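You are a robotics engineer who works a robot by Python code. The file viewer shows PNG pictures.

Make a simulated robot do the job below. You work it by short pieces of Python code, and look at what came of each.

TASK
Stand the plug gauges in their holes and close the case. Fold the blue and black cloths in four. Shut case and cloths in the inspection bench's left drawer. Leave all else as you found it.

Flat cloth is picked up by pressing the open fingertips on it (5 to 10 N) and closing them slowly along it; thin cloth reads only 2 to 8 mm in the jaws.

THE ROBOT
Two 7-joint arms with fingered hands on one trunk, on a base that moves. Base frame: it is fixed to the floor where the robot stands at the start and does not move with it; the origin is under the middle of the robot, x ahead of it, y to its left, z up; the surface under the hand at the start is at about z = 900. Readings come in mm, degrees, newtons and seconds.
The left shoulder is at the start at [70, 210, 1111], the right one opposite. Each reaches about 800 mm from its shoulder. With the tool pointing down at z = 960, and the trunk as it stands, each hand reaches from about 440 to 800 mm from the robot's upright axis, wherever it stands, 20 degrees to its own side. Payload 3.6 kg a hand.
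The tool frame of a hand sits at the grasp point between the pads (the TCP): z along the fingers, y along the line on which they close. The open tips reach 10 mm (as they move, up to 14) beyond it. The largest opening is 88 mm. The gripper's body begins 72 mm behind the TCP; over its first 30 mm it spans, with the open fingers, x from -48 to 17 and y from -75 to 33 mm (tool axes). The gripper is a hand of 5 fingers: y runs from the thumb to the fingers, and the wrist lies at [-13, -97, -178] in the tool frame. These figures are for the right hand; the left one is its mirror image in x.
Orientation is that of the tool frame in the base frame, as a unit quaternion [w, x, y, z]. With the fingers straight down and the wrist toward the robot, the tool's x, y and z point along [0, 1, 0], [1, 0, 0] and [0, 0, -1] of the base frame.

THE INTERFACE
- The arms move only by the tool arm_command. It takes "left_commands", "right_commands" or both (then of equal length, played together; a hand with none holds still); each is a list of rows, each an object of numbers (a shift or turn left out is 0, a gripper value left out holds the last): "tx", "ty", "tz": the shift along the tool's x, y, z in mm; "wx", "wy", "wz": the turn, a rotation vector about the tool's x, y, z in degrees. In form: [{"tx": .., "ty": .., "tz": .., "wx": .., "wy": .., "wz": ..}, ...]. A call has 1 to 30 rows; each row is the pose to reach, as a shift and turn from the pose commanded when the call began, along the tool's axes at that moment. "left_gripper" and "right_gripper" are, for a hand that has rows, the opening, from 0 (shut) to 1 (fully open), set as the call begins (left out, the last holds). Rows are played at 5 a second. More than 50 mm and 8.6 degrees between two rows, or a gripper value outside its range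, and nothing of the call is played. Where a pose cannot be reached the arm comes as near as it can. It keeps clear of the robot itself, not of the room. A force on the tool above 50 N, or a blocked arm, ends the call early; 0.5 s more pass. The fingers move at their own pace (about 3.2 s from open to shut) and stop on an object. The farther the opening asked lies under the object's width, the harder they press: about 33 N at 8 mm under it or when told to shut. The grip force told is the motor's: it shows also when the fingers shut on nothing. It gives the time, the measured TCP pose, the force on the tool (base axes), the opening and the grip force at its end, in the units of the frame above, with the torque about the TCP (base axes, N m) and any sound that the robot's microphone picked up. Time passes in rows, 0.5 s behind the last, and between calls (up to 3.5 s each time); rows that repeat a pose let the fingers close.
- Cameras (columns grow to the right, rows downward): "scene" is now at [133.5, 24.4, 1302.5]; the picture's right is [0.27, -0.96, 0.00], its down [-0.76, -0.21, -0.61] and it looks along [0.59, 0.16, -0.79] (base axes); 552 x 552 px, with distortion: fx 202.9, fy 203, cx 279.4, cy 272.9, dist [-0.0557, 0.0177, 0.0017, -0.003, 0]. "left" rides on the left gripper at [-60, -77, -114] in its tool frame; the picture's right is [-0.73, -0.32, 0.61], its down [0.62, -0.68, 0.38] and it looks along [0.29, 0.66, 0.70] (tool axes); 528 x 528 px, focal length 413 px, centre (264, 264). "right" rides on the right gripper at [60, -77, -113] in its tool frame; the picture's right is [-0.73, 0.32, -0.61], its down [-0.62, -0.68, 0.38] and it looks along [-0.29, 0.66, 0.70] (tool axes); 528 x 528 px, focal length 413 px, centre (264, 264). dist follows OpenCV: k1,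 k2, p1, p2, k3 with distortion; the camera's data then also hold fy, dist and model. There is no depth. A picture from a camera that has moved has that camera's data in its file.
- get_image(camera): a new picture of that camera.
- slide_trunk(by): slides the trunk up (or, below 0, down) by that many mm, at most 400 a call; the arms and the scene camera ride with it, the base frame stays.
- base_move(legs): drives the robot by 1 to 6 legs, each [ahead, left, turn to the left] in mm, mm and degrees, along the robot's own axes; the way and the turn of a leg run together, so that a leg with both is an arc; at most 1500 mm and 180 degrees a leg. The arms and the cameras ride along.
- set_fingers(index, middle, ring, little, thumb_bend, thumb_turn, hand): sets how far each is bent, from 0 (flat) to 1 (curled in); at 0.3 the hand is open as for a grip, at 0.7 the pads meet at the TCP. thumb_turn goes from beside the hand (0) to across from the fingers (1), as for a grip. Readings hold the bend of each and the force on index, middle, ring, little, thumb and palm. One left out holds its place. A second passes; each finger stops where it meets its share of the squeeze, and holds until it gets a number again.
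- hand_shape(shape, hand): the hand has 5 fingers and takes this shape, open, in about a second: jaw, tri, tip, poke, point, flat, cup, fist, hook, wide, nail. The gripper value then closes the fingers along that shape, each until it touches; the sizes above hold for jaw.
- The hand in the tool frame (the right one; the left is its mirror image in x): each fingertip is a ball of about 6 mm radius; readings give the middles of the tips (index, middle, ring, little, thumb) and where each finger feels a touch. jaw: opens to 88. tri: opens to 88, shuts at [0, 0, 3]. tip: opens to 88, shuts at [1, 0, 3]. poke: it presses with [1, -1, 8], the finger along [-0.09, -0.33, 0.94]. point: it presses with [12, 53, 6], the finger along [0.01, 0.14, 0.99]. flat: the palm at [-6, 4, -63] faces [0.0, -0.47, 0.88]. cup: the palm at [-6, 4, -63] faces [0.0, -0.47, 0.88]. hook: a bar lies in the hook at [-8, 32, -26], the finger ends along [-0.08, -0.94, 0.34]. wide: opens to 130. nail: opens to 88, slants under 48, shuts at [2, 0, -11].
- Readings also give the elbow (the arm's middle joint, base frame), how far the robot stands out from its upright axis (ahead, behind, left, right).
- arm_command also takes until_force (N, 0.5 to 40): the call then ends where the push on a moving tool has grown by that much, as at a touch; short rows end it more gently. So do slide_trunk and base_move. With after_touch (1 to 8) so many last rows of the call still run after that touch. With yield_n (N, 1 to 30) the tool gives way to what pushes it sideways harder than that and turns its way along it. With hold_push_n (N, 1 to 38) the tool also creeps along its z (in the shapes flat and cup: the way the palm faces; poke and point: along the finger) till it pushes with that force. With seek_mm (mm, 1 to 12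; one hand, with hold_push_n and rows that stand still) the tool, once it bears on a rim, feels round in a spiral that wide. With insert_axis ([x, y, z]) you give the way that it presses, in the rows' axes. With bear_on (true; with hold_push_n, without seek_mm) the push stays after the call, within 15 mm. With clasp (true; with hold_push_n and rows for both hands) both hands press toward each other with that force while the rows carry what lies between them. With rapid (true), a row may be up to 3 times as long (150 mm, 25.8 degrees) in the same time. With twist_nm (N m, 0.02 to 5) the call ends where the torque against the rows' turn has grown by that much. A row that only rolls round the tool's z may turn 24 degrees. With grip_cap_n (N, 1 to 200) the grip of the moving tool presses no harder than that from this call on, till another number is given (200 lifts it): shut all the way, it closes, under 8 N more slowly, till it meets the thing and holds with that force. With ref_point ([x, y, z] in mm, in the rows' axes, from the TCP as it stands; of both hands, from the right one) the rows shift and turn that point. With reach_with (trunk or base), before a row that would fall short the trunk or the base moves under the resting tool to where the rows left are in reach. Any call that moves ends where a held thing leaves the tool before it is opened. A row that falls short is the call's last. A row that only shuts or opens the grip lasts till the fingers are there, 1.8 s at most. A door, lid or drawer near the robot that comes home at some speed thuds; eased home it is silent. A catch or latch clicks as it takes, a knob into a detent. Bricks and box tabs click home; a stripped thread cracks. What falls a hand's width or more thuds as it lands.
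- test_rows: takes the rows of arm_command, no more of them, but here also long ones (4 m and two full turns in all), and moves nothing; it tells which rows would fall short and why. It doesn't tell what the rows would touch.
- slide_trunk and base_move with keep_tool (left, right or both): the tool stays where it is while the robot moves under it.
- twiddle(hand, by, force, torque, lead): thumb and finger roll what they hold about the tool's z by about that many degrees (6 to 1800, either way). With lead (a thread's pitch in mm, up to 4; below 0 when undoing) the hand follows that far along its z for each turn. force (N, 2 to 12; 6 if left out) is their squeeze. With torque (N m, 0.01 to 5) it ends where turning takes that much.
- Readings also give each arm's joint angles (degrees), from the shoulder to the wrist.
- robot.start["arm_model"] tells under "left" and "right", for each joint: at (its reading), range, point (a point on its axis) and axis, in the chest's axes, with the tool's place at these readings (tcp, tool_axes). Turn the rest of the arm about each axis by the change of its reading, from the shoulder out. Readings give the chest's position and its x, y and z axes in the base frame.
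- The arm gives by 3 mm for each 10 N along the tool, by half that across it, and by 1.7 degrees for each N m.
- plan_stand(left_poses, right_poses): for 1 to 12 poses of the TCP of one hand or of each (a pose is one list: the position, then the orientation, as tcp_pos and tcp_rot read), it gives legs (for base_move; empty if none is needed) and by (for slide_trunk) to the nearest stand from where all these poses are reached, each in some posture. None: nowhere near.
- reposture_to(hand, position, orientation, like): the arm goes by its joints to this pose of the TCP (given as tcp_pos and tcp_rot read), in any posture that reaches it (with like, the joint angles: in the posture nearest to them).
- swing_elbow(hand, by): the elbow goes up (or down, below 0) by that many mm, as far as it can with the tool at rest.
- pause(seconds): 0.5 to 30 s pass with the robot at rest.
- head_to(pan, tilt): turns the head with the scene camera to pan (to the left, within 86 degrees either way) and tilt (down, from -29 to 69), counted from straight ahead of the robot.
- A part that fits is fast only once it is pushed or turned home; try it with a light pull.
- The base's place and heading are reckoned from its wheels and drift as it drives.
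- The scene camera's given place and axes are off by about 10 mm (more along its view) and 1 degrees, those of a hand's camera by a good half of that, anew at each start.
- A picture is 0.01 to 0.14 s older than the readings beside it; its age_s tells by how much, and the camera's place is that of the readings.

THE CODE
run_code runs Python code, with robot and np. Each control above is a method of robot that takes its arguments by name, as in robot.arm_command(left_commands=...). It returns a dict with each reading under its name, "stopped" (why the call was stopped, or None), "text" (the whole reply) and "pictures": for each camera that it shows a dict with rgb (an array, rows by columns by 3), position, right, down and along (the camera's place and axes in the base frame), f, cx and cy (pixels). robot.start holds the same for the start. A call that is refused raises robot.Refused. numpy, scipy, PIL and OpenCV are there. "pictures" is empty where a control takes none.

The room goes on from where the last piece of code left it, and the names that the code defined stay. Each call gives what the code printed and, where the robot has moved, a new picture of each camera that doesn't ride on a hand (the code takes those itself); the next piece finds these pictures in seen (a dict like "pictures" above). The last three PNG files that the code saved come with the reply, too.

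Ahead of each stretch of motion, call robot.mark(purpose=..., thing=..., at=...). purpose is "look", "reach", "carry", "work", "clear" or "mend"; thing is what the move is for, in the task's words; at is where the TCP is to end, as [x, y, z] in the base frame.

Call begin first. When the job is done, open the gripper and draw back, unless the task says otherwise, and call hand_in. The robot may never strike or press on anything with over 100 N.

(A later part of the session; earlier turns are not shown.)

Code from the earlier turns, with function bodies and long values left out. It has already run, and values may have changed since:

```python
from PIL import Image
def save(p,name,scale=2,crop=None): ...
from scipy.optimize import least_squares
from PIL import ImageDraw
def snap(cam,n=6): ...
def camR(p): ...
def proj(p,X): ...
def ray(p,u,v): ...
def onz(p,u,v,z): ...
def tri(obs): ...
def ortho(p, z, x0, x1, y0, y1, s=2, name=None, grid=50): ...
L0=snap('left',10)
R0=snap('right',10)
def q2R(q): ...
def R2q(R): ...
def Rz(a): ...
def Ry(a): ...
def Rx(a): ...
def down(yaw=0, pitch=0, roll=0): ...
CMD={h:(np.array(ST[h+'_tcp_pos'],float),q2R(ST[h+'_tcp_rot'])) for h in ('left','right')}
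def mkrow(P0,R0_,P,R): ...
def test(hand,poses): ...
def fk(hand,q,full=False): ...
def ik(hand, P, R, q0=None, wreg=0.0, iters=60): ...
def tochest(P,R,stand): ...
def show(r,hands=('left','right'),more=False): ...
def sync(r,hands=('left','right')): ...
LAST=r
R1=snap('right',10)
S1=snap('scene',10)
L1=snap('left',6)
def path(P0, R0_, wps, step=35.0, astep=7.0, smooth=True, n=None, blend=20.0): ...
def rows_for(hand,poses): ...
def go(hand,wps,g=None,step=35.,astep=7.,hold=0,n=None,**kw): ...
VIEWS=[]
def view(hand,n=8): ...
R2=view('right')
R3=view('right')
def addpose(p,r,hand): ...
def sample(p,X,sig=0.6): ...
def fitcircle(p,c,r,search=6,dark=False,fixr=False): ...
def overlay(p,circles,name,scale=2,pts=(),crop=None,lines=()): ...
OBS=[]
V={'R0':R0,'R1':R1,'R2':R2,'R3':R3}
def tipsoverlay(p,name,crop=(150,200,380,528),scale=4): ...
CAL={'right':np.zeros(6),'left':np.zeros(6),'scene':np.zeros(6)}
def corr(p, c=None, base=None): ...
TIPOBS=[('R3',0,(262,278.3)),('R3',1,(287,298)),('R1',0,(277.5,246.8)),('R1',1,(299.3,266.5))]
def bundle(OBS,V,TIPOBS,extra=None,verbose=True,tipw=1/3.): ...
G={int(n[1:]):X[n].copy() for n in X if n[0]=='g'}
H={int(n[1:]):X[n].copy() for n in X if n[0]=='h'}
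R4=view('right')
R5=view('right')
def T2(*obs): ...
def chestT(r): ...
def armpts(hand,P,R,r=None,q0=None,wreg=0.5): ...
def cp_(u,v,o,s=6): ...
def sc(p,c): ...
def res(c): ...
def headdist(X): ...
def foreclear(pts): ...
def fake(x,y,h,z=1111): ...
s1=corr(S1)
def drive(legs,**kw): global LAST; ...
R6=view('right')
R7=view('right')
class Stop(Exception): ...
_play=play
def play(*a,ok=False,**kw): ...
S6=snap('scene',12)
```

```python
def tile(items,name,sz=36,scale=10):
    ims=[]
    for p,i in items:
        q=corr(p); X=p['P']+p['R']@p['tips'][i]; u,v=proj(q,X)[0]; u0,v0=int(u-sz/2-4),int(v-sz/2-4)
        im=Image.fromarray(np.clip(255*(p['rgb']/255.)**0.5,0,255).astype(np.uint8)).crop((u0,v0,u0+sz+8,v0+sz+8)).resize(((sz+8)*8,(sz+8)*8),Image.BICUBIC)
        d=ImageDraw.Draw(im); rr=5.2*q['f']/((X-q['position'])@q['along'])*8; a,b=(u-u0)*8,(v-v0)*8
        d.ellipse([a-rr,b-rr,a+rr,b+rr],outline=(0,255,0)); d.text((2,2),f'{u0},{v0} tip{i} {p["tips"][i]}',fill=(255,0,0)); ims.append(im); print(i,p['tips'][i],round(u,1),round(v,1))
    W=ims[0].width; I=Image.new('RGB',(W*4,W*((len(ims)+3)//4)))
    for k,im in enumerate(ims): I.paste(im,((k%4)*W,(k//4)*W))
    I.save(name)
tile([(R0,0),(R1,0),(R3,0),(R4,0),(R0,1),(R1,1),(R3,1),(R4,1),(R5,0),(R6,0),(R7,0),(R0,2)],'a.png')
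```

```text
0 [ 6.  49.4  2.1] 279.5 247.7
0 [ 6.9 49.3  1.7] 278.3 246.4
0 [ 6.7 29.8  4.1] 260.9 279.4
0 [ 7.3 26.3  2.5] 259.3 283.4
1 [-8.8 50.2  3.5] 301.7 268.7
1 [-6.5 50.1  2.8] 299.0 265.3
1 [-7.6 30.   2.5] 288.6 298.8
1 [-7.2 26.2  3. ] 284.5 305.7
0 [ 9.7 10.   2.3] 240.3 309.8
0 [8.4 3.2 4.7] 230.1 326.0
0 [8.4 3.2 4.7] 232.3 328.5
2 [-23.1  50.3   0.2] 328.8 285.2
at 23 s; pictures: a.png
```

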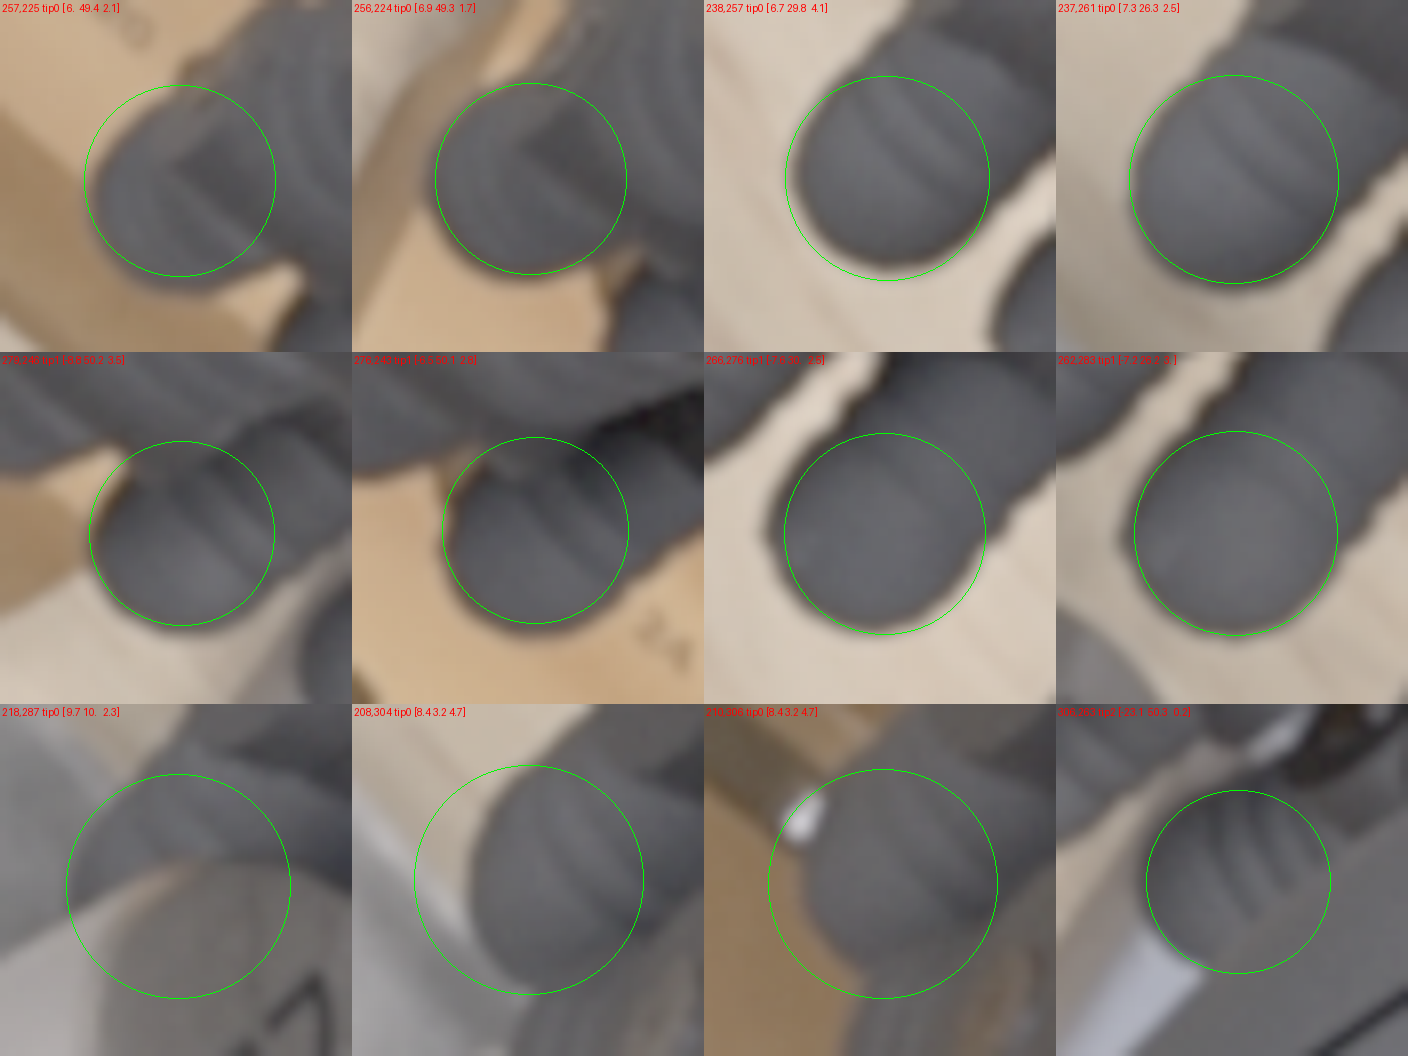

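```python
def orth(M):
    u,s,vt=np.linalg.svd(M); return u@vt
CT={}
vs=[R0,R2,R3,R4,R5,R7]
CT['right']=(np.mean([p['R'].T@(p['position']-p['P']) for p in vs],0),orth(np.mean([camR(p)@p['R'] for p in vs],0)))
CT['left']=(np.mean([p['R'].T@(p['position']-p['P']) for p in (L0,L1)],0),orth(np.mean([camR(p)@p['R'] for p in (L0,L1)],0)))
print(CT)
def fixtool(p):
    t,M=CT[p['hand']]; R=orth(camR(p)).T@M; p['R']=R; p['P']=np.asarray(p['position'])-R@t
for p in [R0,R1,R2,R3,R4,R5,R6,R7,L0,L1]: fixtool(p)
def view(hand,n=8):
    p=snap(hand,n); p['tips']=np.array(LAST[hand+'_fingertips']); p['hand']=hand; fixtool(p); VIEWS.append(p); return p
def addobs(vn,p,hs,gs,search=2):
    V[vn]=p; q=corr(p); cs=[]
    for kind,ds,T in (('h',hs,H),('g',gs,G)):
        for d in ds:
            c,r,n,e=fitcircle(q,T[d],d/2+(0.25 if kind=='h' else 0),search=search,dark=kind=='h')
            print(vn,kind,d,(c-T[d]).round(2).tolist(),round(2*r,2),n,round(e,2)); cs.append((c,r))
            if n>55 and abs(2*r-d)<1.3: OBS.append((vn,kind+str(d),proj(q,c)[0],r/np.linalg.norm(c-q['position'])))
    return cs
addobs('R4',R4,[14,16,18,24,26,28],[20,22,28]); addobs('R6',R6,[12,22],[12,14,16,26,20]); addobs('R7',R7,[12,22,24,26],[])
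GRP={'R0':0,'R1':1,'R2':1,'R3':1,'R4':1}
def bundle(OBS,V,inhand,ref=2):
    names=sorted({o[1] for o in OBS}); vns=list(V); grs=sorted({GRP.get(v,ref) for v in vns}-{ref})
    x0=list(CAL['right'])+[H[22][2],G[24][2]]
    for n in names: x0+=list((H if n[0]=='h' else G)[int(n[1:])][:2])
    k=len(x0); x0+=[0]*(6*len(vns)); kb=len(x0); x0+=[0]*(3*len(grs))
    def unpack(x):
        X={n:np.array([x[8+2*i],x[9+2*i],x[6] if n[0]=='h' else x[7]]) for i,n in enumerate(names)}
        B={g:x[kb+3*i:kb+3*i+3] for i,g in enumerate(grs)}
        C={vn:corr(V[vn],x[:6]+x[k+6*i:k+6*i+6],B.get(GRP.get(vn,ref))) for i,vn in enumerate(vns)}
        return X,C,B
    def res(x):
        X,C,B=unpack(x); r=[]
        for vn,n,uv,ar in OBS: r+=list((proj(C[vn],X[n])[0]-uv)/(0.2 if n[0]=='h' else 0.6))
        for vn,i,uv in TIPOBS:
            p=V[vn]; r+=list((proj(corr(p,x[:6]),p['P']+p['R']@p['tips'][i])[0]-uv)/3)
        for p,uv,dist,xy in inhand:
            q=corr(p,x[:6]); Xt=p['R'].T@(q['position']+ray(q,*uv)*dist-p['P']); r+=list((Xt[:2]-xy)/0.5)
        r+=list(x[:3]/0.6)+list(x[3:6]/np.array([4,4,8]))+list((x[kb:].reshape(-1,3)/np.array([4,4,0.4])).ravel())
        r+=list((x[k:kb].reshape(-1,6)/np.array([.05,.05,.05,.3,.3,.3])).ravel())
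        return np.array(r)
    f=least_squares(res,x0,loss='soft_l1'); X,C,B=unpack(f.x); sd=np.sqrt(np.diag(np.linalg.inv(f.jac.T@f.jac)))
    print('cam',f.x[:6].round(2).tolist(),sd[:6].round(2).tolist(),'B',{g:b.round(2).tolist() for g,b in B.items()},'z',f.x[6:8],sd[6:8],'cost',round(f.cost,1))
    for n in names: print(n,X[n].round(2).tolist(),[float(round(2*o[3]*np.linalg.norm(X[n]-C[o[0]]['position']),2)) for o in OBS if o[1]==n])
    print(f.x[k:kb].reshape(-1,6).round(2).tolist())
    return f,X,C,B
q=corr(R5); Xg=onz(q,253,336.75,G[24][2]); dist5=np.linalg.norm(Xg-q['position']); print(Xg,dist5)
INH=[(R5,(253,336.75),dist5,np.array([6.45,-4.6]))]
f,X,C,B=bundle(OBS,V,INH)
```

```text
{'right': (array([  59.5,  -77.8, -113.2]), array([[-0.7,  0.3, -0.6],
       [-0.6, -0.7,  0.4],
       [-0.3,  0.7,  0.7]])), 'left': (array([ -59.6,  -77. , -113.9]), array([[-0.7, -0.3,  0.6],
       [ 0.6, -0.7,  0.4],
       [ 0.3,  0.7,  0.7]]))}
R4 h 14 [0.26, 0.0, 0.0] 14.54 72 0.05
R4 h 16 [0.25, -0.04, 0.0] 16.46 72 0.06
R4 h 18 [0.18, -0.11, 0.0] 18.38 72 0.06
R4 h 24 [0.37, -0.0, 0.0] 24.54 72 0.07
R4 h 26 [0.27, -0.08, 0.0] 26.35 72 0.06
R4 h 28 [0.02, -0.02, 0.0] 28.24 71 0.05
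R4 g 20 [0.36, 0.07, 0.0] 19.78 68 0.08
R4 g 22 [-0.69, 0.37, 0.0] 21.69 69 0.09
R4 g 28 [-0.07, 0.33, 0.0] 27.95 71 0.07
R6 h 12 [-0.63, -0.55, 0.0] 12.24 72 0.04
R6 h 22 [-0.65, -0.65, 0.0] 22.24 72 0.04
R6 g 12 [-0.68, -0.45, 0.0] 12.05 68 0.09
R6 g 14 [-0.15, -0.44, 0.0] 13.15 66 0.13
R6 g 16 [-0.57, -0.33, 0.0] 15.92 68 0.11
R6 g 26 [-0.78, -0.7, 0.0] 25.86 69 0.19
R6 g 20 [-0.81, -0.21, 0.0] 19.76 66 0.13
R7 h 12 [-0.7, -0.16, 0.0] 12.93 72 0.01
R7 h 22 [-0.7, -0.25, 0.0] 22.82 72 0.03
R7 h 24 [-0.9, -0.15, 0.0] 24.81 72 0.04
R7 h 26 [-1.06, -0.14, 0.0] 26.66 72 0.05
[547.5  28.3 943.7] 145.12281398477413
cam [-0.81, 0.4, -0.25, 3.73, 0.68, -7.16] [0.09, 0.1, 0.1, 0.71, 0.6, 0.98] B {0: [-1.44, 0.09, -0.18], 1: [-0.62, 0.16, -0.06]} z [930.9 948.2] [1.2 1.2] cost 7.5
g12 [584.82, 199.9, 948.24] [11.81, 11.96, 11.99, 12.05]
g14 [534.92, 200.97, 948.24] [13.74, 13.14]
g16 [534.09, 165.32, 948.24] [15.83, 15.91]
g18 [492.64, 24.62, 948.24] [17.22]
g20 [573.06, 73.02, 948.24] [19.71, 19.8, 19.73, 19.81, 19.72, 19.76]
g22 [542.76, 27.3, 948.24] [22.08, 21.69]
g24 [585.13, 150.93, 948.24] [23.75, 23.91]
g26 [532.9, 122.88, 948.24] [25.7, 25.2, 25.83]
g28 [512.4, 81.78, 948.24] [27.59, 27.51, 27.13, 27.92]
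h12 [694.37, 162.16, 930.9] [12.04, 11.9, 12.23, 12.5, 12.24, 12.94]
h14 [694.09, 122.11, 930.9] [13.99, 14.13, 14.42, 14.52]
h16 [693.78, 80.08, 930.9] [15.96, 16.21, 16.35, 16.43]
h18 [693.47, 36.1, 930.9] [17.94, 18.3, 18.35]
h22 [739.36, 153.81, 930.9] [22.04, 22.26, 22.33, 22.23, 22.83]
h24 [738.9, 101.82, 930.9] [23.9, 24.09, 24.33, 24.49, 24.83]
h26 [738.49, 48.77, 930.9] [25.85, 26.2, 26.29, 26.68]
h28 [738.13, -6.16, 930.9] [28.18]
[[0.0, 0.01, -0.01, 0.01, -0.0, -0.02], [0.0, 0.0, 0.0, -0.0, 0.03, 0.03], [0.0, -0.01, -0.01, 0.02, -0.03, 0.04], [0.0, -0.0, -0.02, -0.1, 0.02, -0.14], [-0.01, 0.02, 0.03, 0.03, 0.0, 0.11], [-0.0, -0.01, 0.0, -0.0, -0.02, -0.04], [-0.0, -0.0, 0.01, 0.04, -0.01, 0.01]]
at 23 s; pictures: none, as the robot has not moved
```

```python
CAL['right']=f.x[:6].copy()
G={int(n[1:]):X[n].copy() for n in X if n[0]=='g'}; H={int(n[1:]):X[n].copy() for n in X if n[0]=='h'}
H[20]=H[18]+(H[18]-H[16])*46/44
overlay(corr(R7),[(H[d]-[0,0,dz],d/2+.45) for d in (22,24,26) for dz in (0,22)],'r7.png',4,crop=(140,320,380,528))
def resync(hand):
    p=robot.get_image(camera=hand)['pictures'][hand]; p['hand']=hand; fixtool(p); CMD[hand]=(p['P'].copy(),p['R'].copy()); return CMD[hand]
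def gfit(p,d,search=2):
    c,r,n,e=fitcircle(corr(p),G[d],d/2,search=search); print('g',d,'seen',c.round(2).tolist(),'diff',(c-G[d]).round(2).tolist(),round(2*r,2),n,round(e,2)); return c,r
robot.mark(purpose='reach',thing='plug gauge 24',at=[585,151,942])
resync('right')
r=go('right',[([700,150,985],down()),([600,151,985],down()),([585.1,150.7,966],down())],g=0.48); R8=view('right'); print(R8['P'])
c,rr=gfit(R8,24)
overlay(corr(R8),[(G[d],d/2) for d in G if d!=22],'r8.png')
```

```text
t 25.2 stopped: None
  right P [585.2 151.1 965.9] z [0.001, 0.004, -1.0] y [1.0, -0.003, 0.001] F [1.0, -0.3, 0.0] gap 42.0 grip 0.0 ff [0.1, 0.1, 0.0, 0.0, 0.0, 0.0]
  extra {"right joints allow a turn about the tool's z of": [80.0, -40.0]}
[585.1 151.1 965.9]
g 24 seen [585.25, 151.09, 948.24] diff [0.12, 0.16, 0.0] 23.39 71 0.12
at 25 s; pictures: scene, r7.png, r8.png
```

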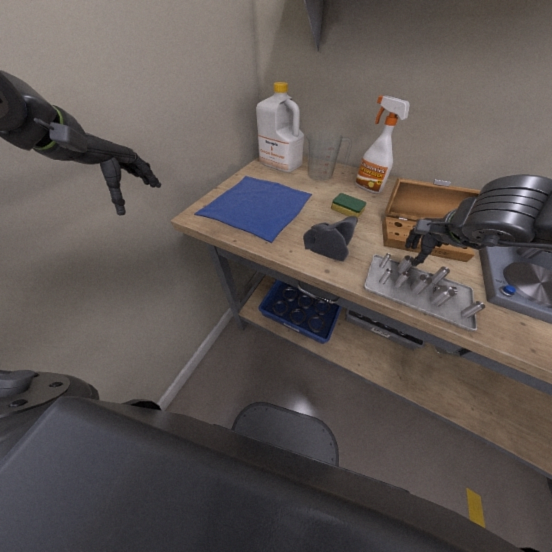

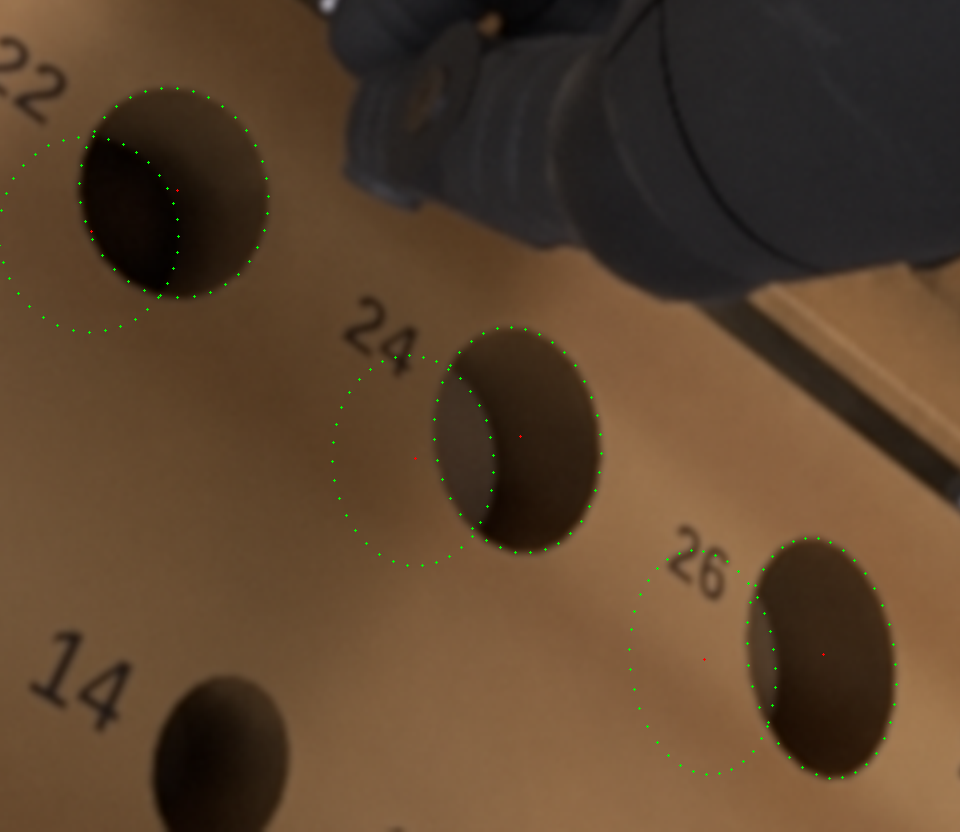

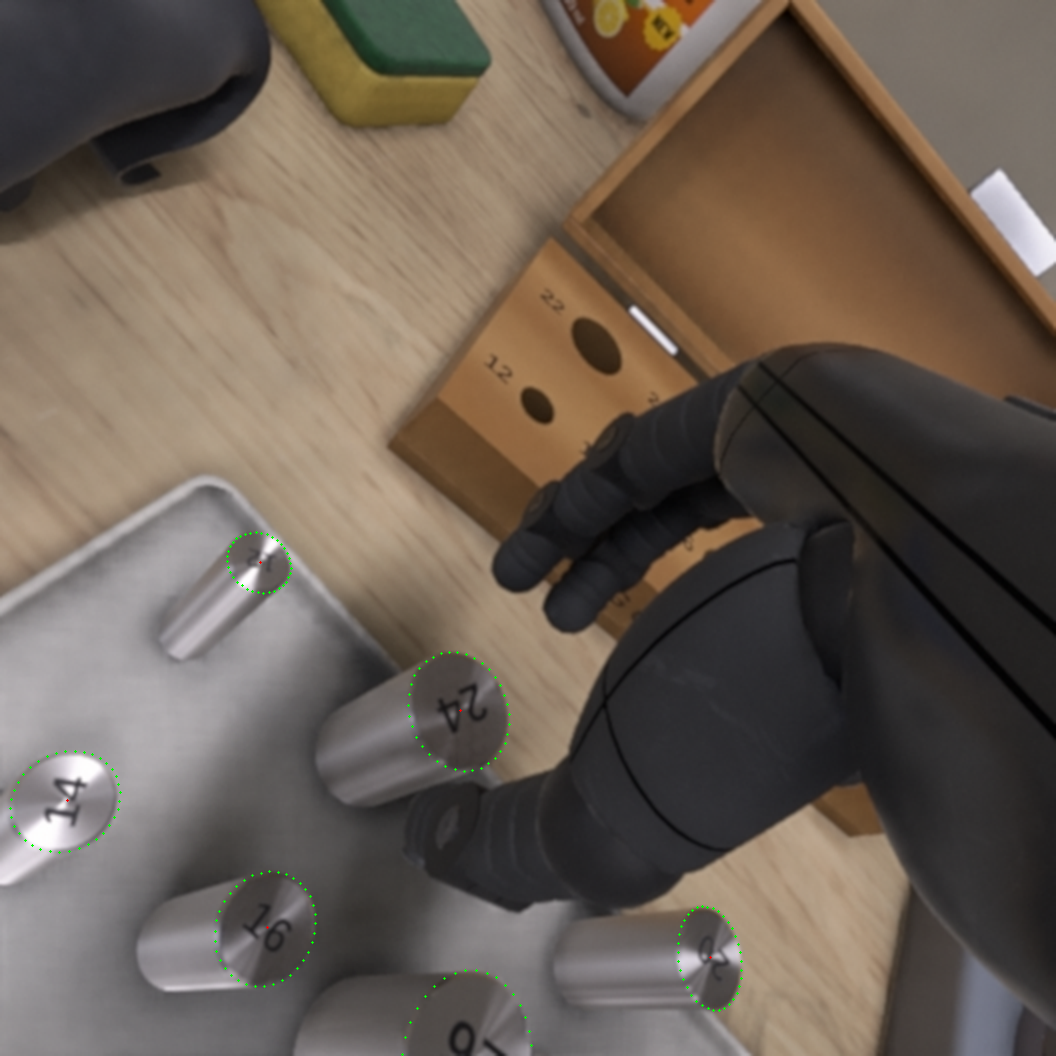

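```python
r=go('right',[([585.2,150.5,942],down())],step=20,quiet=True)
r=play(right=[CMD['right']]*2,rg=(24-9)/88,grip_cap_n=12,more=True); R9=view('right'); print(R9['P'])
overlay(corr(R9),[(G[d]-[0,0,dz],d/2) for d in (24,) for dz in (0,42)],'r9.png',4,crop=(140,250,340,450))
```

```text
t 27.8 stopped: None
  right P [585.4 150.8 942.2] z [0.0, 0.003, -1.0] y [1.0, -0.003, -0.0] F [0.5, 0.3, 0.9] gap 17.9 grip 8.6 ff [3.7, 4.2, 0.0, 0.0, 7.4, 0.1]
   q [119.0, 49.7, -123.2, 118.5, -116.4, 59.0, -102.1] elbow [328.0, -95.0, 1202.0] tips [[7.3, 14.1, 2.4], [-6.6, 14.1, 2.7], [-19.8, -5.9, -51.6], [-30.4, -7.0, -55.6], [0.9, -15.9, 1.7]] bend [0.63, 0.63, 0.99, 1.0, 0.61, 1.0] T [-0.05, 0.11, -0.01]
  extra {'left_mean force': [-0.38, 0.05, 0.24], 'right_mean force': [0.4, 0.22, 0.92], 'right_touch': [[4.5, 10.5, 3.4], [-5.8, 10.4, 2.9], None, None, [-0.3, -12.1, 2.4]], "right joints allow a turn about the tool's z of": [90.0, -40.0]}
[585.4 150.8 942.5]
at 28 s; pictures: scene, r9.png
```

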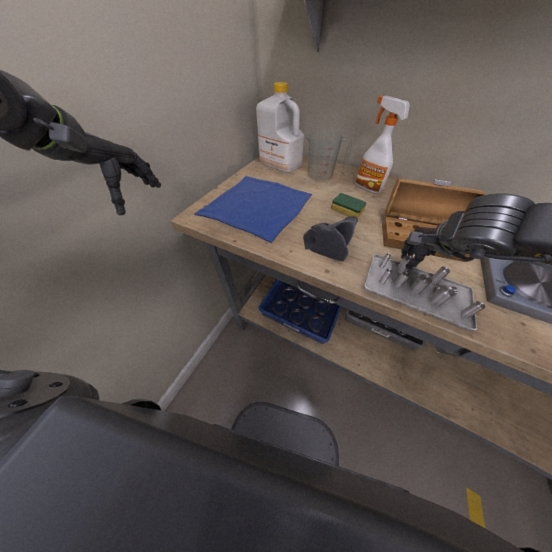

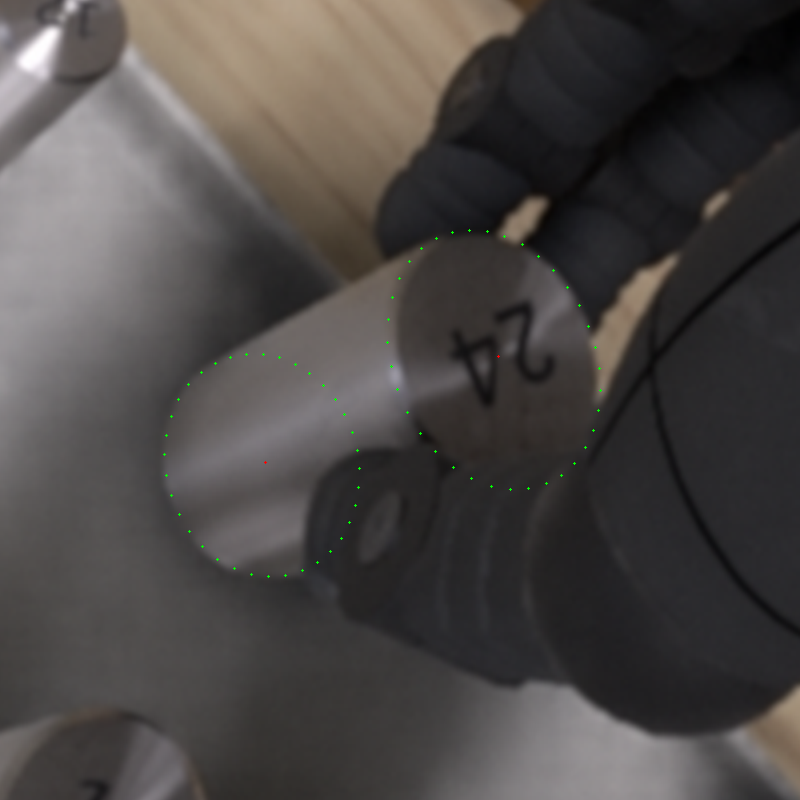

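```python
robot.mark(purpose='carry',thing='plug gauge 24',at=[739,102,945])
r=go('right',[([585.2,150.5,962],down()),([615,141,981],down()),([725,106,981],down()),([738.8,101.7,971.5],down())],step=30,more=True); R10=view('right'); print(R10['P'])
def inhand_from(p,top):  # tool-frame top centre
    return p['R'].T@(np.asarray(top)-p['P'])
t24=inhand_from(R9,G[24]); print(t24)
top=R10['P']+R10['R']@t24
overlay(corr(R10),[(top,12),(top-[0,0,42],12),(H[24],12.45),(H[22],11.45),(H[26],13.45)],'r10.png',4,crop=(70,250,340,500))
```

```text
t 30.5 stopped: None
  right P [738.5 101.9 971.2] z [0.001, -0.001, -1.0] y [1.0, 0.0, 0.001] F [0.0, 0.2, -1.3] gap 16.8 grip 11.2 ff [5.3, 5.6, 0.0, 0.0, 10.2, 0.0]
   q [111.3, 36.5, -119.4, 74.7, -93.8, 49.5, -137.2] elbow [379.0, -39.0, 1193.0] tips [[8.2, 13.0, 3.4], [-7.5, 14.0, 2.9], [-21.9, -4.3, -54.7], [-31.4, -4.9, -59.4], [0.9, -15.9, 1.7]] bend [0.63, 0.63, 1.0, 1.0, 0.61, 1.0] T [-0.02, 0.02, 0.0]
  extra {'right_touch': [[5.0, 9.8, 4.4], [-6.0, 11.0, 3.0], None, None, [0.0, -11.5, 2.7]], "right joints allow a turn about the tool's z of": [70.0, -20.0]}
[738.5 101.9 971.2]
[ 0.2 -0.2 -5.8]
at 30 s; pictures: scene, r10.png
```

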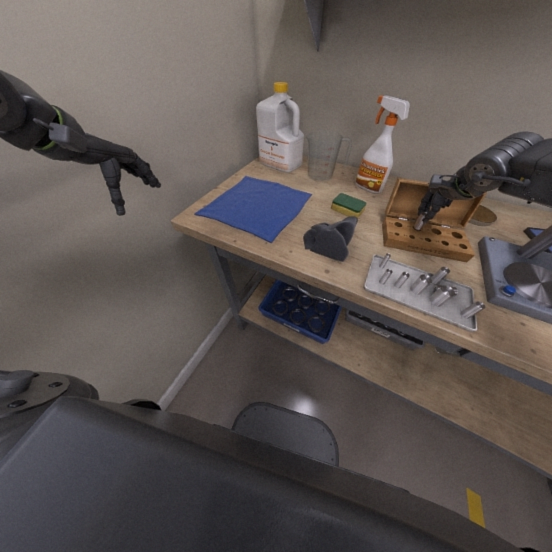

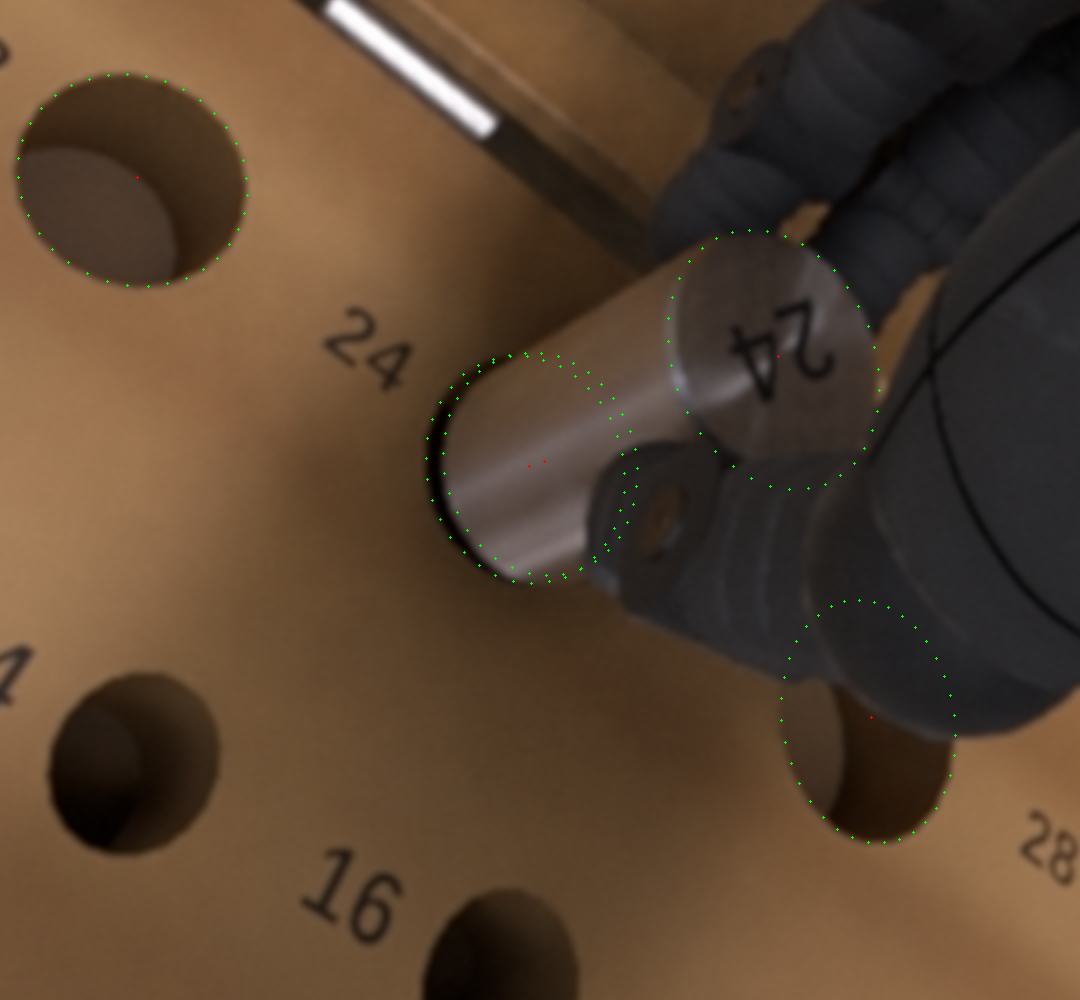

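```python
def arcfit(q,c,r,a0,a1,win=1.2,minw=4):
    c=np.array(c,float); th=np.radians(np.arange(a0,a1,3.)); D=np.stack([np.cos(th),np.sin(th),0*th],1)
    for it in range(3):
        rs=np.arange(-win,win+.01,0.05); Xs=c+D[:,None,:]*(r+rs)[None,:,None]
        I=sample(q,Xs); Gm=np.nan_to_num(np.linalg.norm(I[:,8:]-I[:,:-8],axis=-1)); w=Gm.max(1); k=Gm.argmax(1); ok=(k>0)&(k<Gm.shape[1]-1)&(w>minw)
        G2=np.clip(Gm-0.7*w[:,None],0,None); rr=(G2*rs[4:-4]).sum(1)/np.maximum(G2.sum(1),1e-9)+r
        pts=(c+D*rr[:,None])[ok][:,:2]
        ff=least_squares(lambda x:np.r_[np.linalg.norm(pts-x,axis=1)-r,0.1*(x-c[:2])],c[:2],loss='cauchy',f_scale=0.12); c[:2]=ff.x; win=0.8
    return c,int(ok.sum()),float(np.median(np.abs(ff.fun)))
def holeshift(p,ds):
    q=corr(p); out=[]
    for d in ds:
        u,v=proj(q,H[d])[0]
        if not(25<u<503 and 25<v<503): continue
        c,r,n,e=fitcircle(q,H[d],d/2+.45,search=1.5,dark=True)
        if n>=68 and e<0.08 and abs(2*r-d-0.8)<0.5: out.append(c-H[d]); print('  hole',d,(c-H[d]).round(2).tolist(),round(2*r,2))
    return np.mean(out,0) if out else np.zeros(3)
def footfit(p,t,d):
    q=corr(p); top=p['P']+p['R']@t; foot=top-[0,0,42]
    a=np.degrees(np.arctan2(*(q['position']-foot)[[1,0]]))
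    c,n,e=arcfit(q,foot,d/2,a-80,a+70); print('  foot',c.round(2).tolist(),'vs grasp',(c-foot).round(2).tolist(),n,round(e,2)); return c
hs=holeshift(R10,[22,14,12,16]); ft=footfit(R10,t24,24); corrv=(H[24]+hs-ft); print(corrv)
resync('right'); P=CMD['right'][0]+[corrv[0],corrv[1],0]
ps=[(np.array([P[0],P[1],z]),down()) for z in (969.5,966,962,957,952,948,945,943.5)]
r=play(right=ps,until_force=4,ok=True,more=True); R11=view('right'); save(R11,'r11.png',4,(70,250,340,500))
```

```text
hole 22 [-0.19, 0.14, 0.0] 22.92
  hole 14 [-0.13, 0.17, 0.0] 14.94
  hole 16 [-0.15, 0.17, 0.0] 16.88
  foot [737.43, 101.66, 935.01] vs grasp [-0.87, -0.42, 0.0] 50 0.05
[ 1.3  0.3 -4.1]
t 33.0 stopped: stopped in row 8 (right hand): the force on the tool changed by as much as was asked; the commanded pose now lies on the row's line, as far along as the tool got
  right P [739.8 102.8 946.2] z [0.001, -0.001, -1.0] y [1.0, 0.0, 0.001] F [0.9, -0.9, 0.4] gap 17.7 grip 9.5 ff [4.5, 5.7, 0.0, 0.0, 8.7, 0.1]
   q [108.8, 36.2, -120.0, 74.6, -96.0, 47.1, -135.2] elbow [383.0, -38.0, 1182.0] tips [[7.2, 12.8, 3.1], [-7.5, 14.0, 2.9], [-21.9, -4.3, -54.7], [-31.4, -4.9, -59.4], [0.9, -15.9, 1.7]] bend [0.63, 0.63, 1.0, 1.0, 0.61, 1.0] T [0.02, 0.06, 0.0]
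  extra {'right_touch': [[5.6, 9.9, 3.5], [-5.5, 10.2, 3.1], None, None, [-0.2, -12.6, 2.1]], "right joints allow a turn about the tool's z of": [70.0, -20.0], 'stopped in row 8 (right hand)': "the force on the tool changed by as much as was asked; the commanded pose now lies on the row's line, as far along as the tool got"}
at 33 s; pictures: scene, r11.png
```

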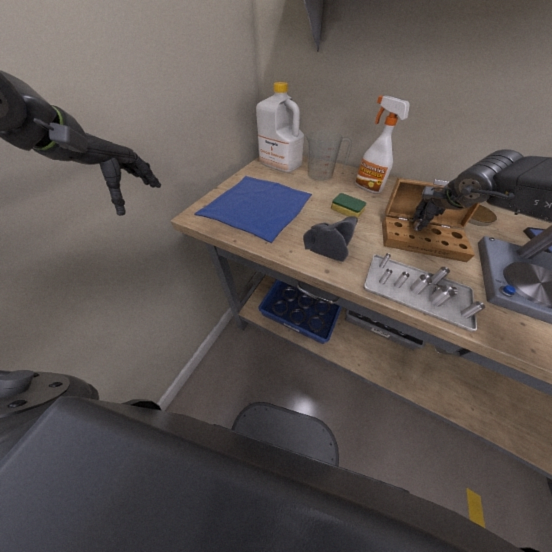

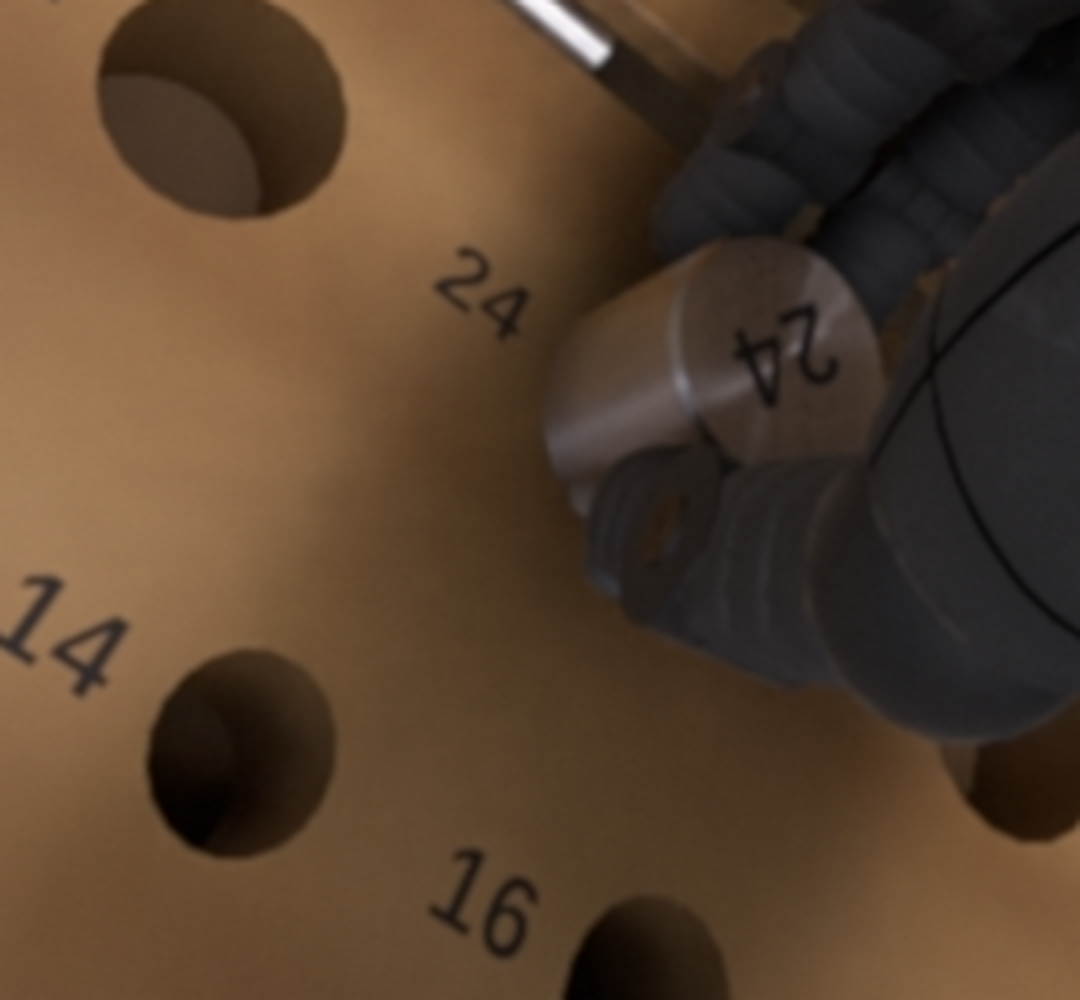

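```python
def release_and_reach(dprev,d,yaw=0,zg=942,via=None):
    P,R=CMD['right']; g=(max(d,dprev)+14)/88 if dprev else (d+15)/88
    robot.mark(purpose='clear',thing='plug gauge %d'%dprev,at=[float(P[0]),float(P[1]),975])
    play(right=[(P,R)],rg=(dprev+11)/88,quiet=True)
    T=np.array([G[d][0],G[d][1]-0.3,zg]); Rg=down(yaw)
    robot.mark(purpose='reach',thing='plug gauge %d'%d,at=T.round().tolist())
    dirn=(T-P)*[1,1,0]; dirn/=np.linalg.norm(dirn)
    r=go('right',[(P+[0,0,20],R),(P*[1,1,0]+dirn*22+[0,0,978],R),(T*[1,1,0]-dirn*22+[0,0,978],Rg),(T+[0,0,21],Rg),(T,Rg)],g=(d+16)/88,step=32)
    p=view('right'); c,rr=gfit(p,d); t=inhand_from(p,c); print('in hand',t.round(2).tolist())
    return p,c,t
def close_on(d,c,t,cap=12,under=9):
    if np.hypot(t[0]-0.3,t[1])>0.9:
        P,R=resync('right'); CMD['right']=(P,R); tgt=P+R@np.array([t[0]-0.3,t[1],0]); play(right=[(tgt,R)],quiet=True)
    r=play(right=[CMD['right']]*2,rg=max(d-under,0)/88,grip_cap_n=cap); print('  tips',r['right_fingertips'][0],r['right_fingertips'][1],r['right_fingertips'][4],'touch',r.get('right_touch'))
    p=view('right'); t=inhand_from(p,c)
    overlay(corr(p),[(c,d/2),(c-[0,0,42],d/2)],'grip.png',4,crop=(140,250,340,450))
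    return p,t
p,c,t=release_and_reach(24,26)
overlay(corr(p),[(G[d],d/2) for d in (26,28,20,16)],'pre.png')
```

```text
t 37.3 stopped: None
  right P [532.8 122.9 942.2] z [-0.001, 0.004, -1.0] y [1.0, -0.003, -0.001] F [0.6, -0.2, 0.0] gap 40.6 grip 0.1 ff [0.1, 0.1, 0.0, 0.0, 0.1, 0.0]
  extra {"right joints allow a turn about the tool's z of": [90.0, -40.0]}
g 26 seen [533.05, 122.52, 948.24] diff [0.14, -0.37, 0.0] 25.43 68 0.27
in hand [-0.49, 0.17, -6.02]
at 37 s; pictures: scene, pre.png
```

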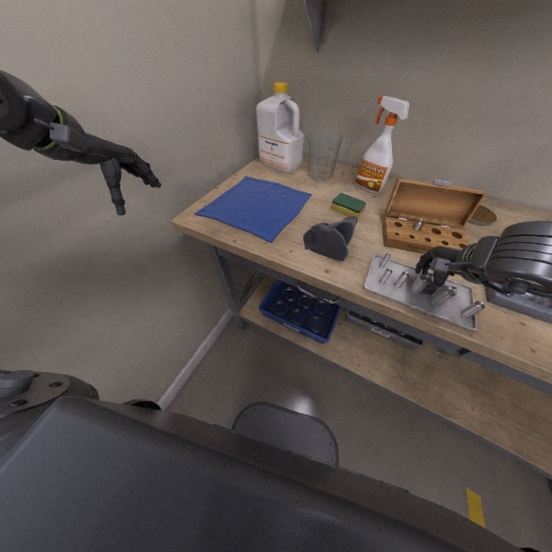

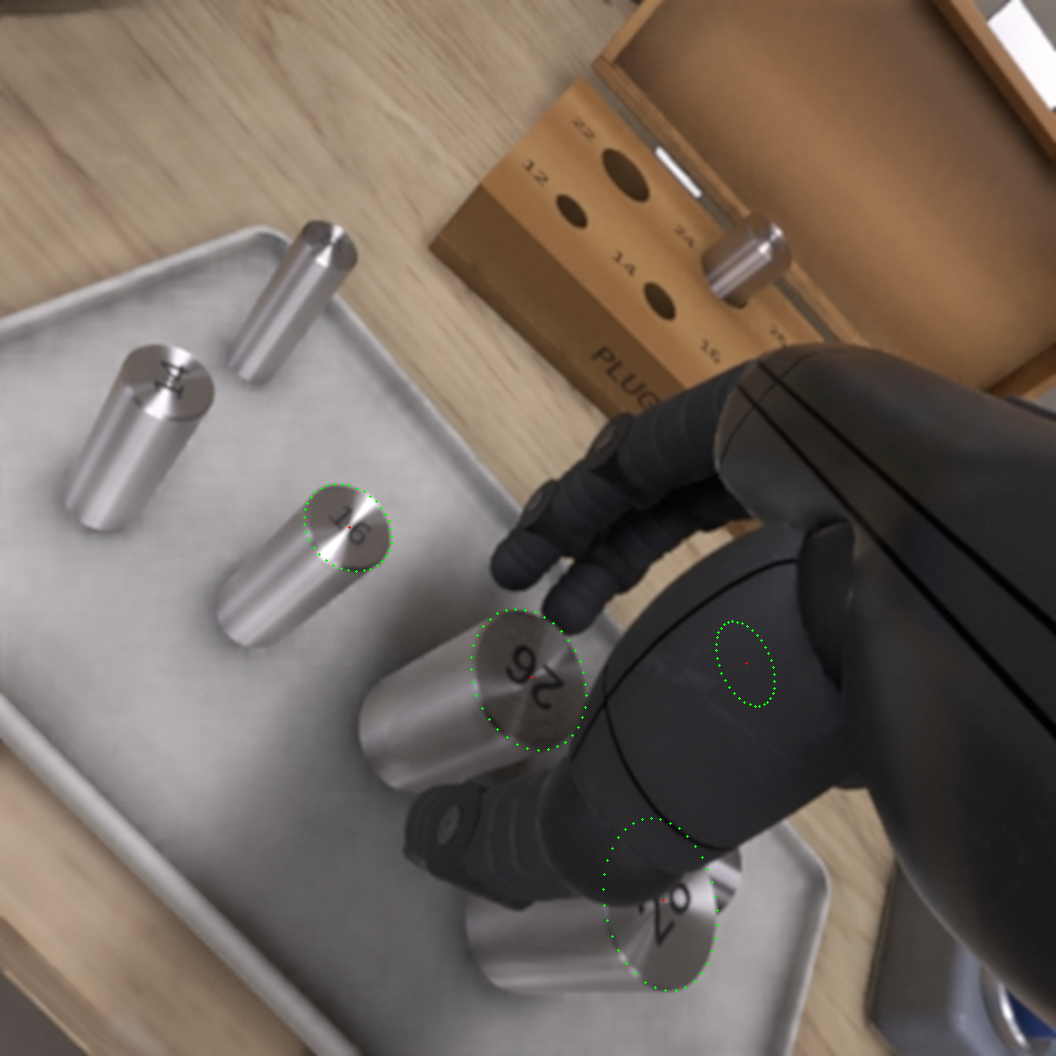

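```python
def actualclear():
    cp,cR=chestT(LAST); pts=fk('right',LAST['right_joint angles'],True)[2]@cR.T+cp; return round(foreclear(pts))
def carry(d,t,yaw,zc=991,bias=(0.3,0,0)):
    P,R=resync('right'); Rh=down(yaw)
    foot=t+np.array([0,0,42.])
    T=H[d]+[0,0,4.0]-Rh@foot+np.array(bias)
    robot.mark(purpose='carry',thing='plug gauge %d'%d,at=(T-[0,0,26]).round().tolist())
    dirn=(T-P)*[1,1,0]; dirn/=np.linalg.norm(dirn)
    r=go('right',[(P+[0,0,25],R),(P*[1,1,0]+dirn*14+[0,0,zc],R),(T*[1,1,0]-dirn*20+[0,0,zc+4],Rh),(T+[0,0,10],Rh),(T,Rh)],step=30)
    p=view('right'); print('  forearm clearance',actualclear())
    free=[k for k in H if k not in DONE and k!=d]
    hs=holeshift(p,free); ft=footfit(p,t,d); cv_=(H[d]+hs-ft)*[1,1,0]; print('  correction',cv_.round(2).tolist())
    top=p['P']+p['R']@t
    overlay(corr(p),[(top,d/2),(ft,d/2),(H[d]+hs,d/2+.45)],'hover.png',4,crop=(100,270,340,480))
    return p,cv_
def insert(d,t,cv_):
    P,R=resync('right'); P=P+cv_; zb=H[d][2]-22+42+t[2]
    zs=[P[2]-1.7,P[2]-5,P[2]-9,P[2]-14,P[2]-19,zb+3,zb,zb-1.8]
    r=play(right=[(np.array([P[0],P[1],z]),R) for z in zs],until_force=4,ok=True)
    print('  above seat by',round(r['right_tcp_pos'][2]-zb,1))
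    if r['right_tcp_pos'][2]-zb>2.5: 
        p=view('right'); save(p,'stuck.png',4,(70,250,340,500)); raise Stop('not home')
    DONE.append(d)
DONE=[24]
c=G[26].copy(); p,t=close_on(26,c,inhand_from(p,c))
p,cv_=carry(26,t,-20)
```

```text
t 39.2 stopped: None
  right P [532.9 122.7 942. ] z [-0.003, 0.003, -1.0] y [1.0, 0.0, -0.003] F [0.6, -0.3, 0.4] gap 20.2 grip 12.2 ff [5.0, 5.9, 0.0, 0.1, 10.8, 0.0]
  extra {'left_mean force': [-0.04, 0.35, 0.22], 'right_mean force': [0.56, -0.16, 0.04], 'right_touch': [[5.9, 11.4, 2.5], [-5.7, 11.9, 2.3], None, None, [-0.2, -13.0, 2.3]], "right joints allow a turn about the tool's z of": [90.0, -40.0]}
  tips [7.0, 15.2, 3.3] [-6.9, 15.4, 3.2] [-0.1, -17.5, 1.7] touch [[5.9, 11.4, 2.5], [-5.7, 11.9, 2.3], None, None, [-0.2, -13.0, 2.3]]
t 42.0 stopped: None
  right P [738.8  48.4 971.1] z [0.002, -0.003, -1.0] y [0.939, -0.344, 0.003] F [0.3, 0.3, -1.8] gap 19.4 grip 9.9 ff [3.9, 4.7, 0.1, 0.1, 8.8, 0.0]
  extra {'right_touch': [[6.5, 11.5, 3.2], [-6.2, 11.7, 2.8], None, None, [-0.2, -12.3, 2.2]], "right joints allow a turn about the tool's z of": [50.0, -30.0]}
  forearm clearance 106
  hole 16 [0.28, 0.35, 0.0] 16.95
  hole 18 [0.23, 0.34, 0.0] 18.83
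  hole 20 [0.21, 0.42, 0.0] 20.7
  foot [738.48, 48.94, 935.47] vs grasp [-0.29, 0.41, 0.0] 50 0.03
  correction [0.25, 0.2, -0.0]
at 42 s; pictures: scene, grip.png, hover.png
```

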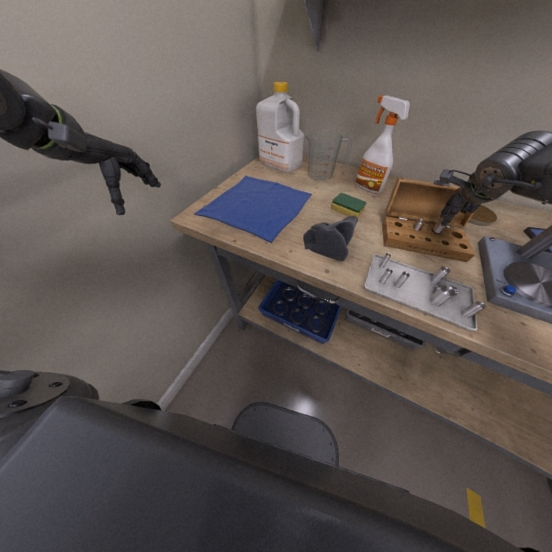

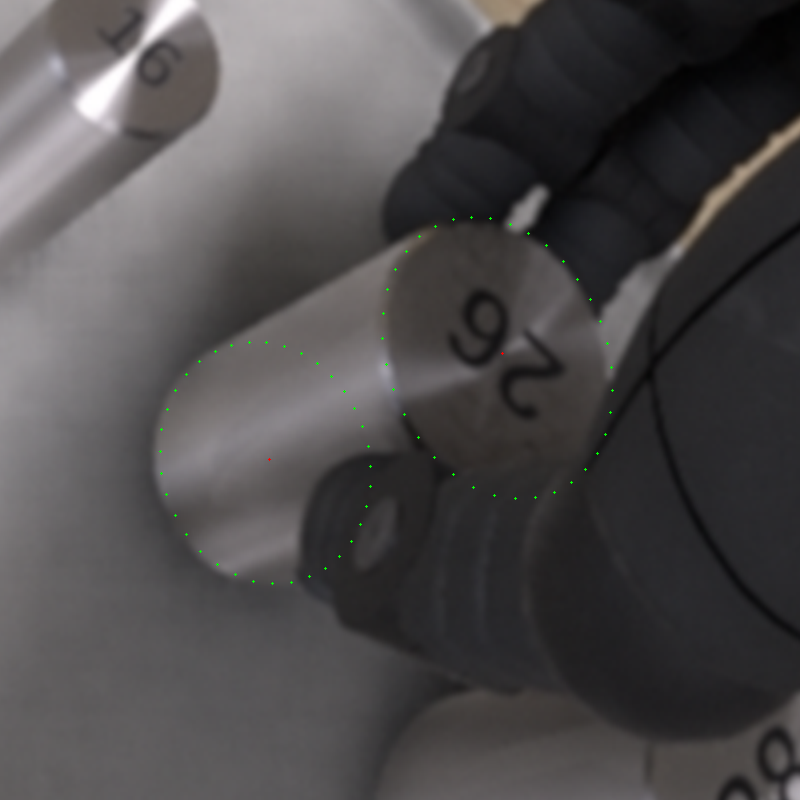

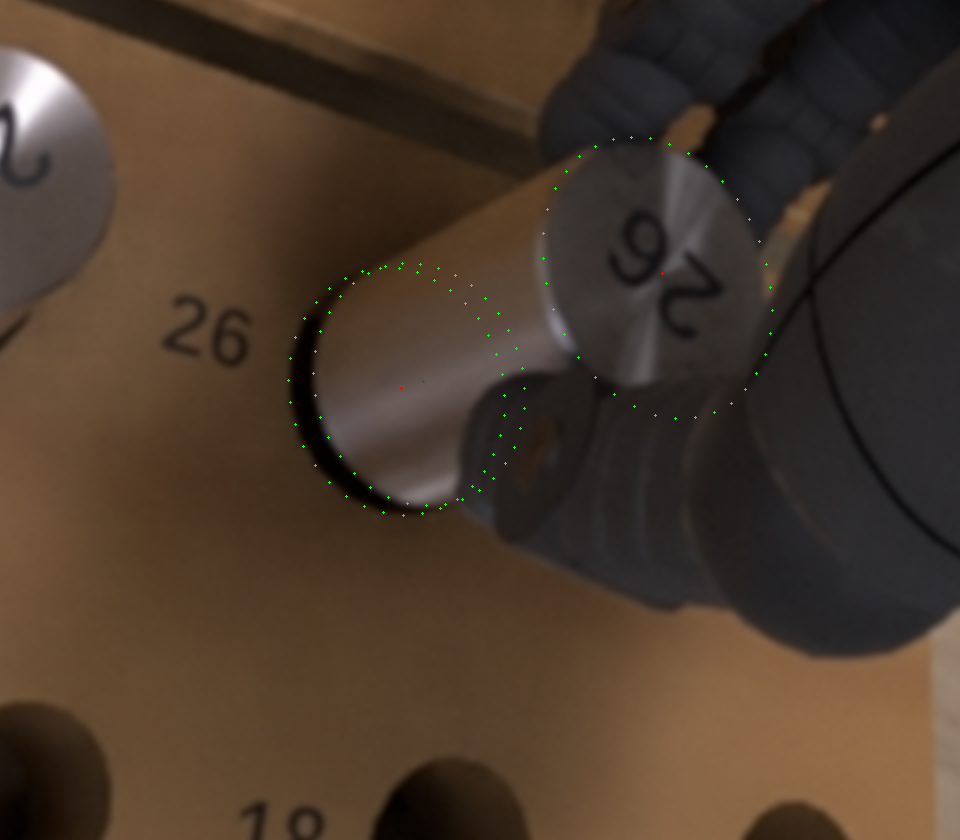

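```python
insert(26,t,cv_)
p,c,t=release_and_reach(26,28)
overlay(corr(p),[(G[d],d/2) for d in (28,20,16)],'pre.png')
```

```text
t 44.4 stopped: stopped in row 8 (right hand): the force on the tool changed by as much as was asked; the commanded pose now lies on the row's line, as far along as the tool got
  right P [739.5  48.9 946.2] z [0.002, -0.003, -1.0] y [0.939, -0.344, 0.003] F [0.7, -0.4, 0.2] gap 19.8 grip 10.4 ff [4.1, 4.8, 0.1, 0.0, 9.1, 0.1]
  extra {'right_touch': [[6.3, 12.2, 3.2], [-6.1, 11.7, 2.3], None, None, [0.4, -12.4, 1.7]], "right joints allow a turn about the tool's z of": [60.0, -30.0], 'stopped in row 8 (right hand)': "the force on the tool changed by as much as was asked; the commanded pose now lies on the row's line, as far along as the tool got"}
  above seat by 1.6
t 48.7 stopped: None
  right P [511.9  80.7 941.9] z [-0.004, 0.001, -1.0] y [1.0, -0.003, -0.004] F [1.1, -0.2, 0.1] gap 42.9 grip 0.0 ff [0.0, 0.1, 0.1, 0.0, 0.0, 0.0]
  extra {"right joints allow a turn about the tool's z of": [80.0, -30.0]}
g 28 seen [512.31, 82.25, 948.24] diff [-0.09, 0.47, 0.0] 27.82 64 0.22
in hand [1.28, 0.44, -6.38]
at 49 s; pictures: scene, pre.png
```

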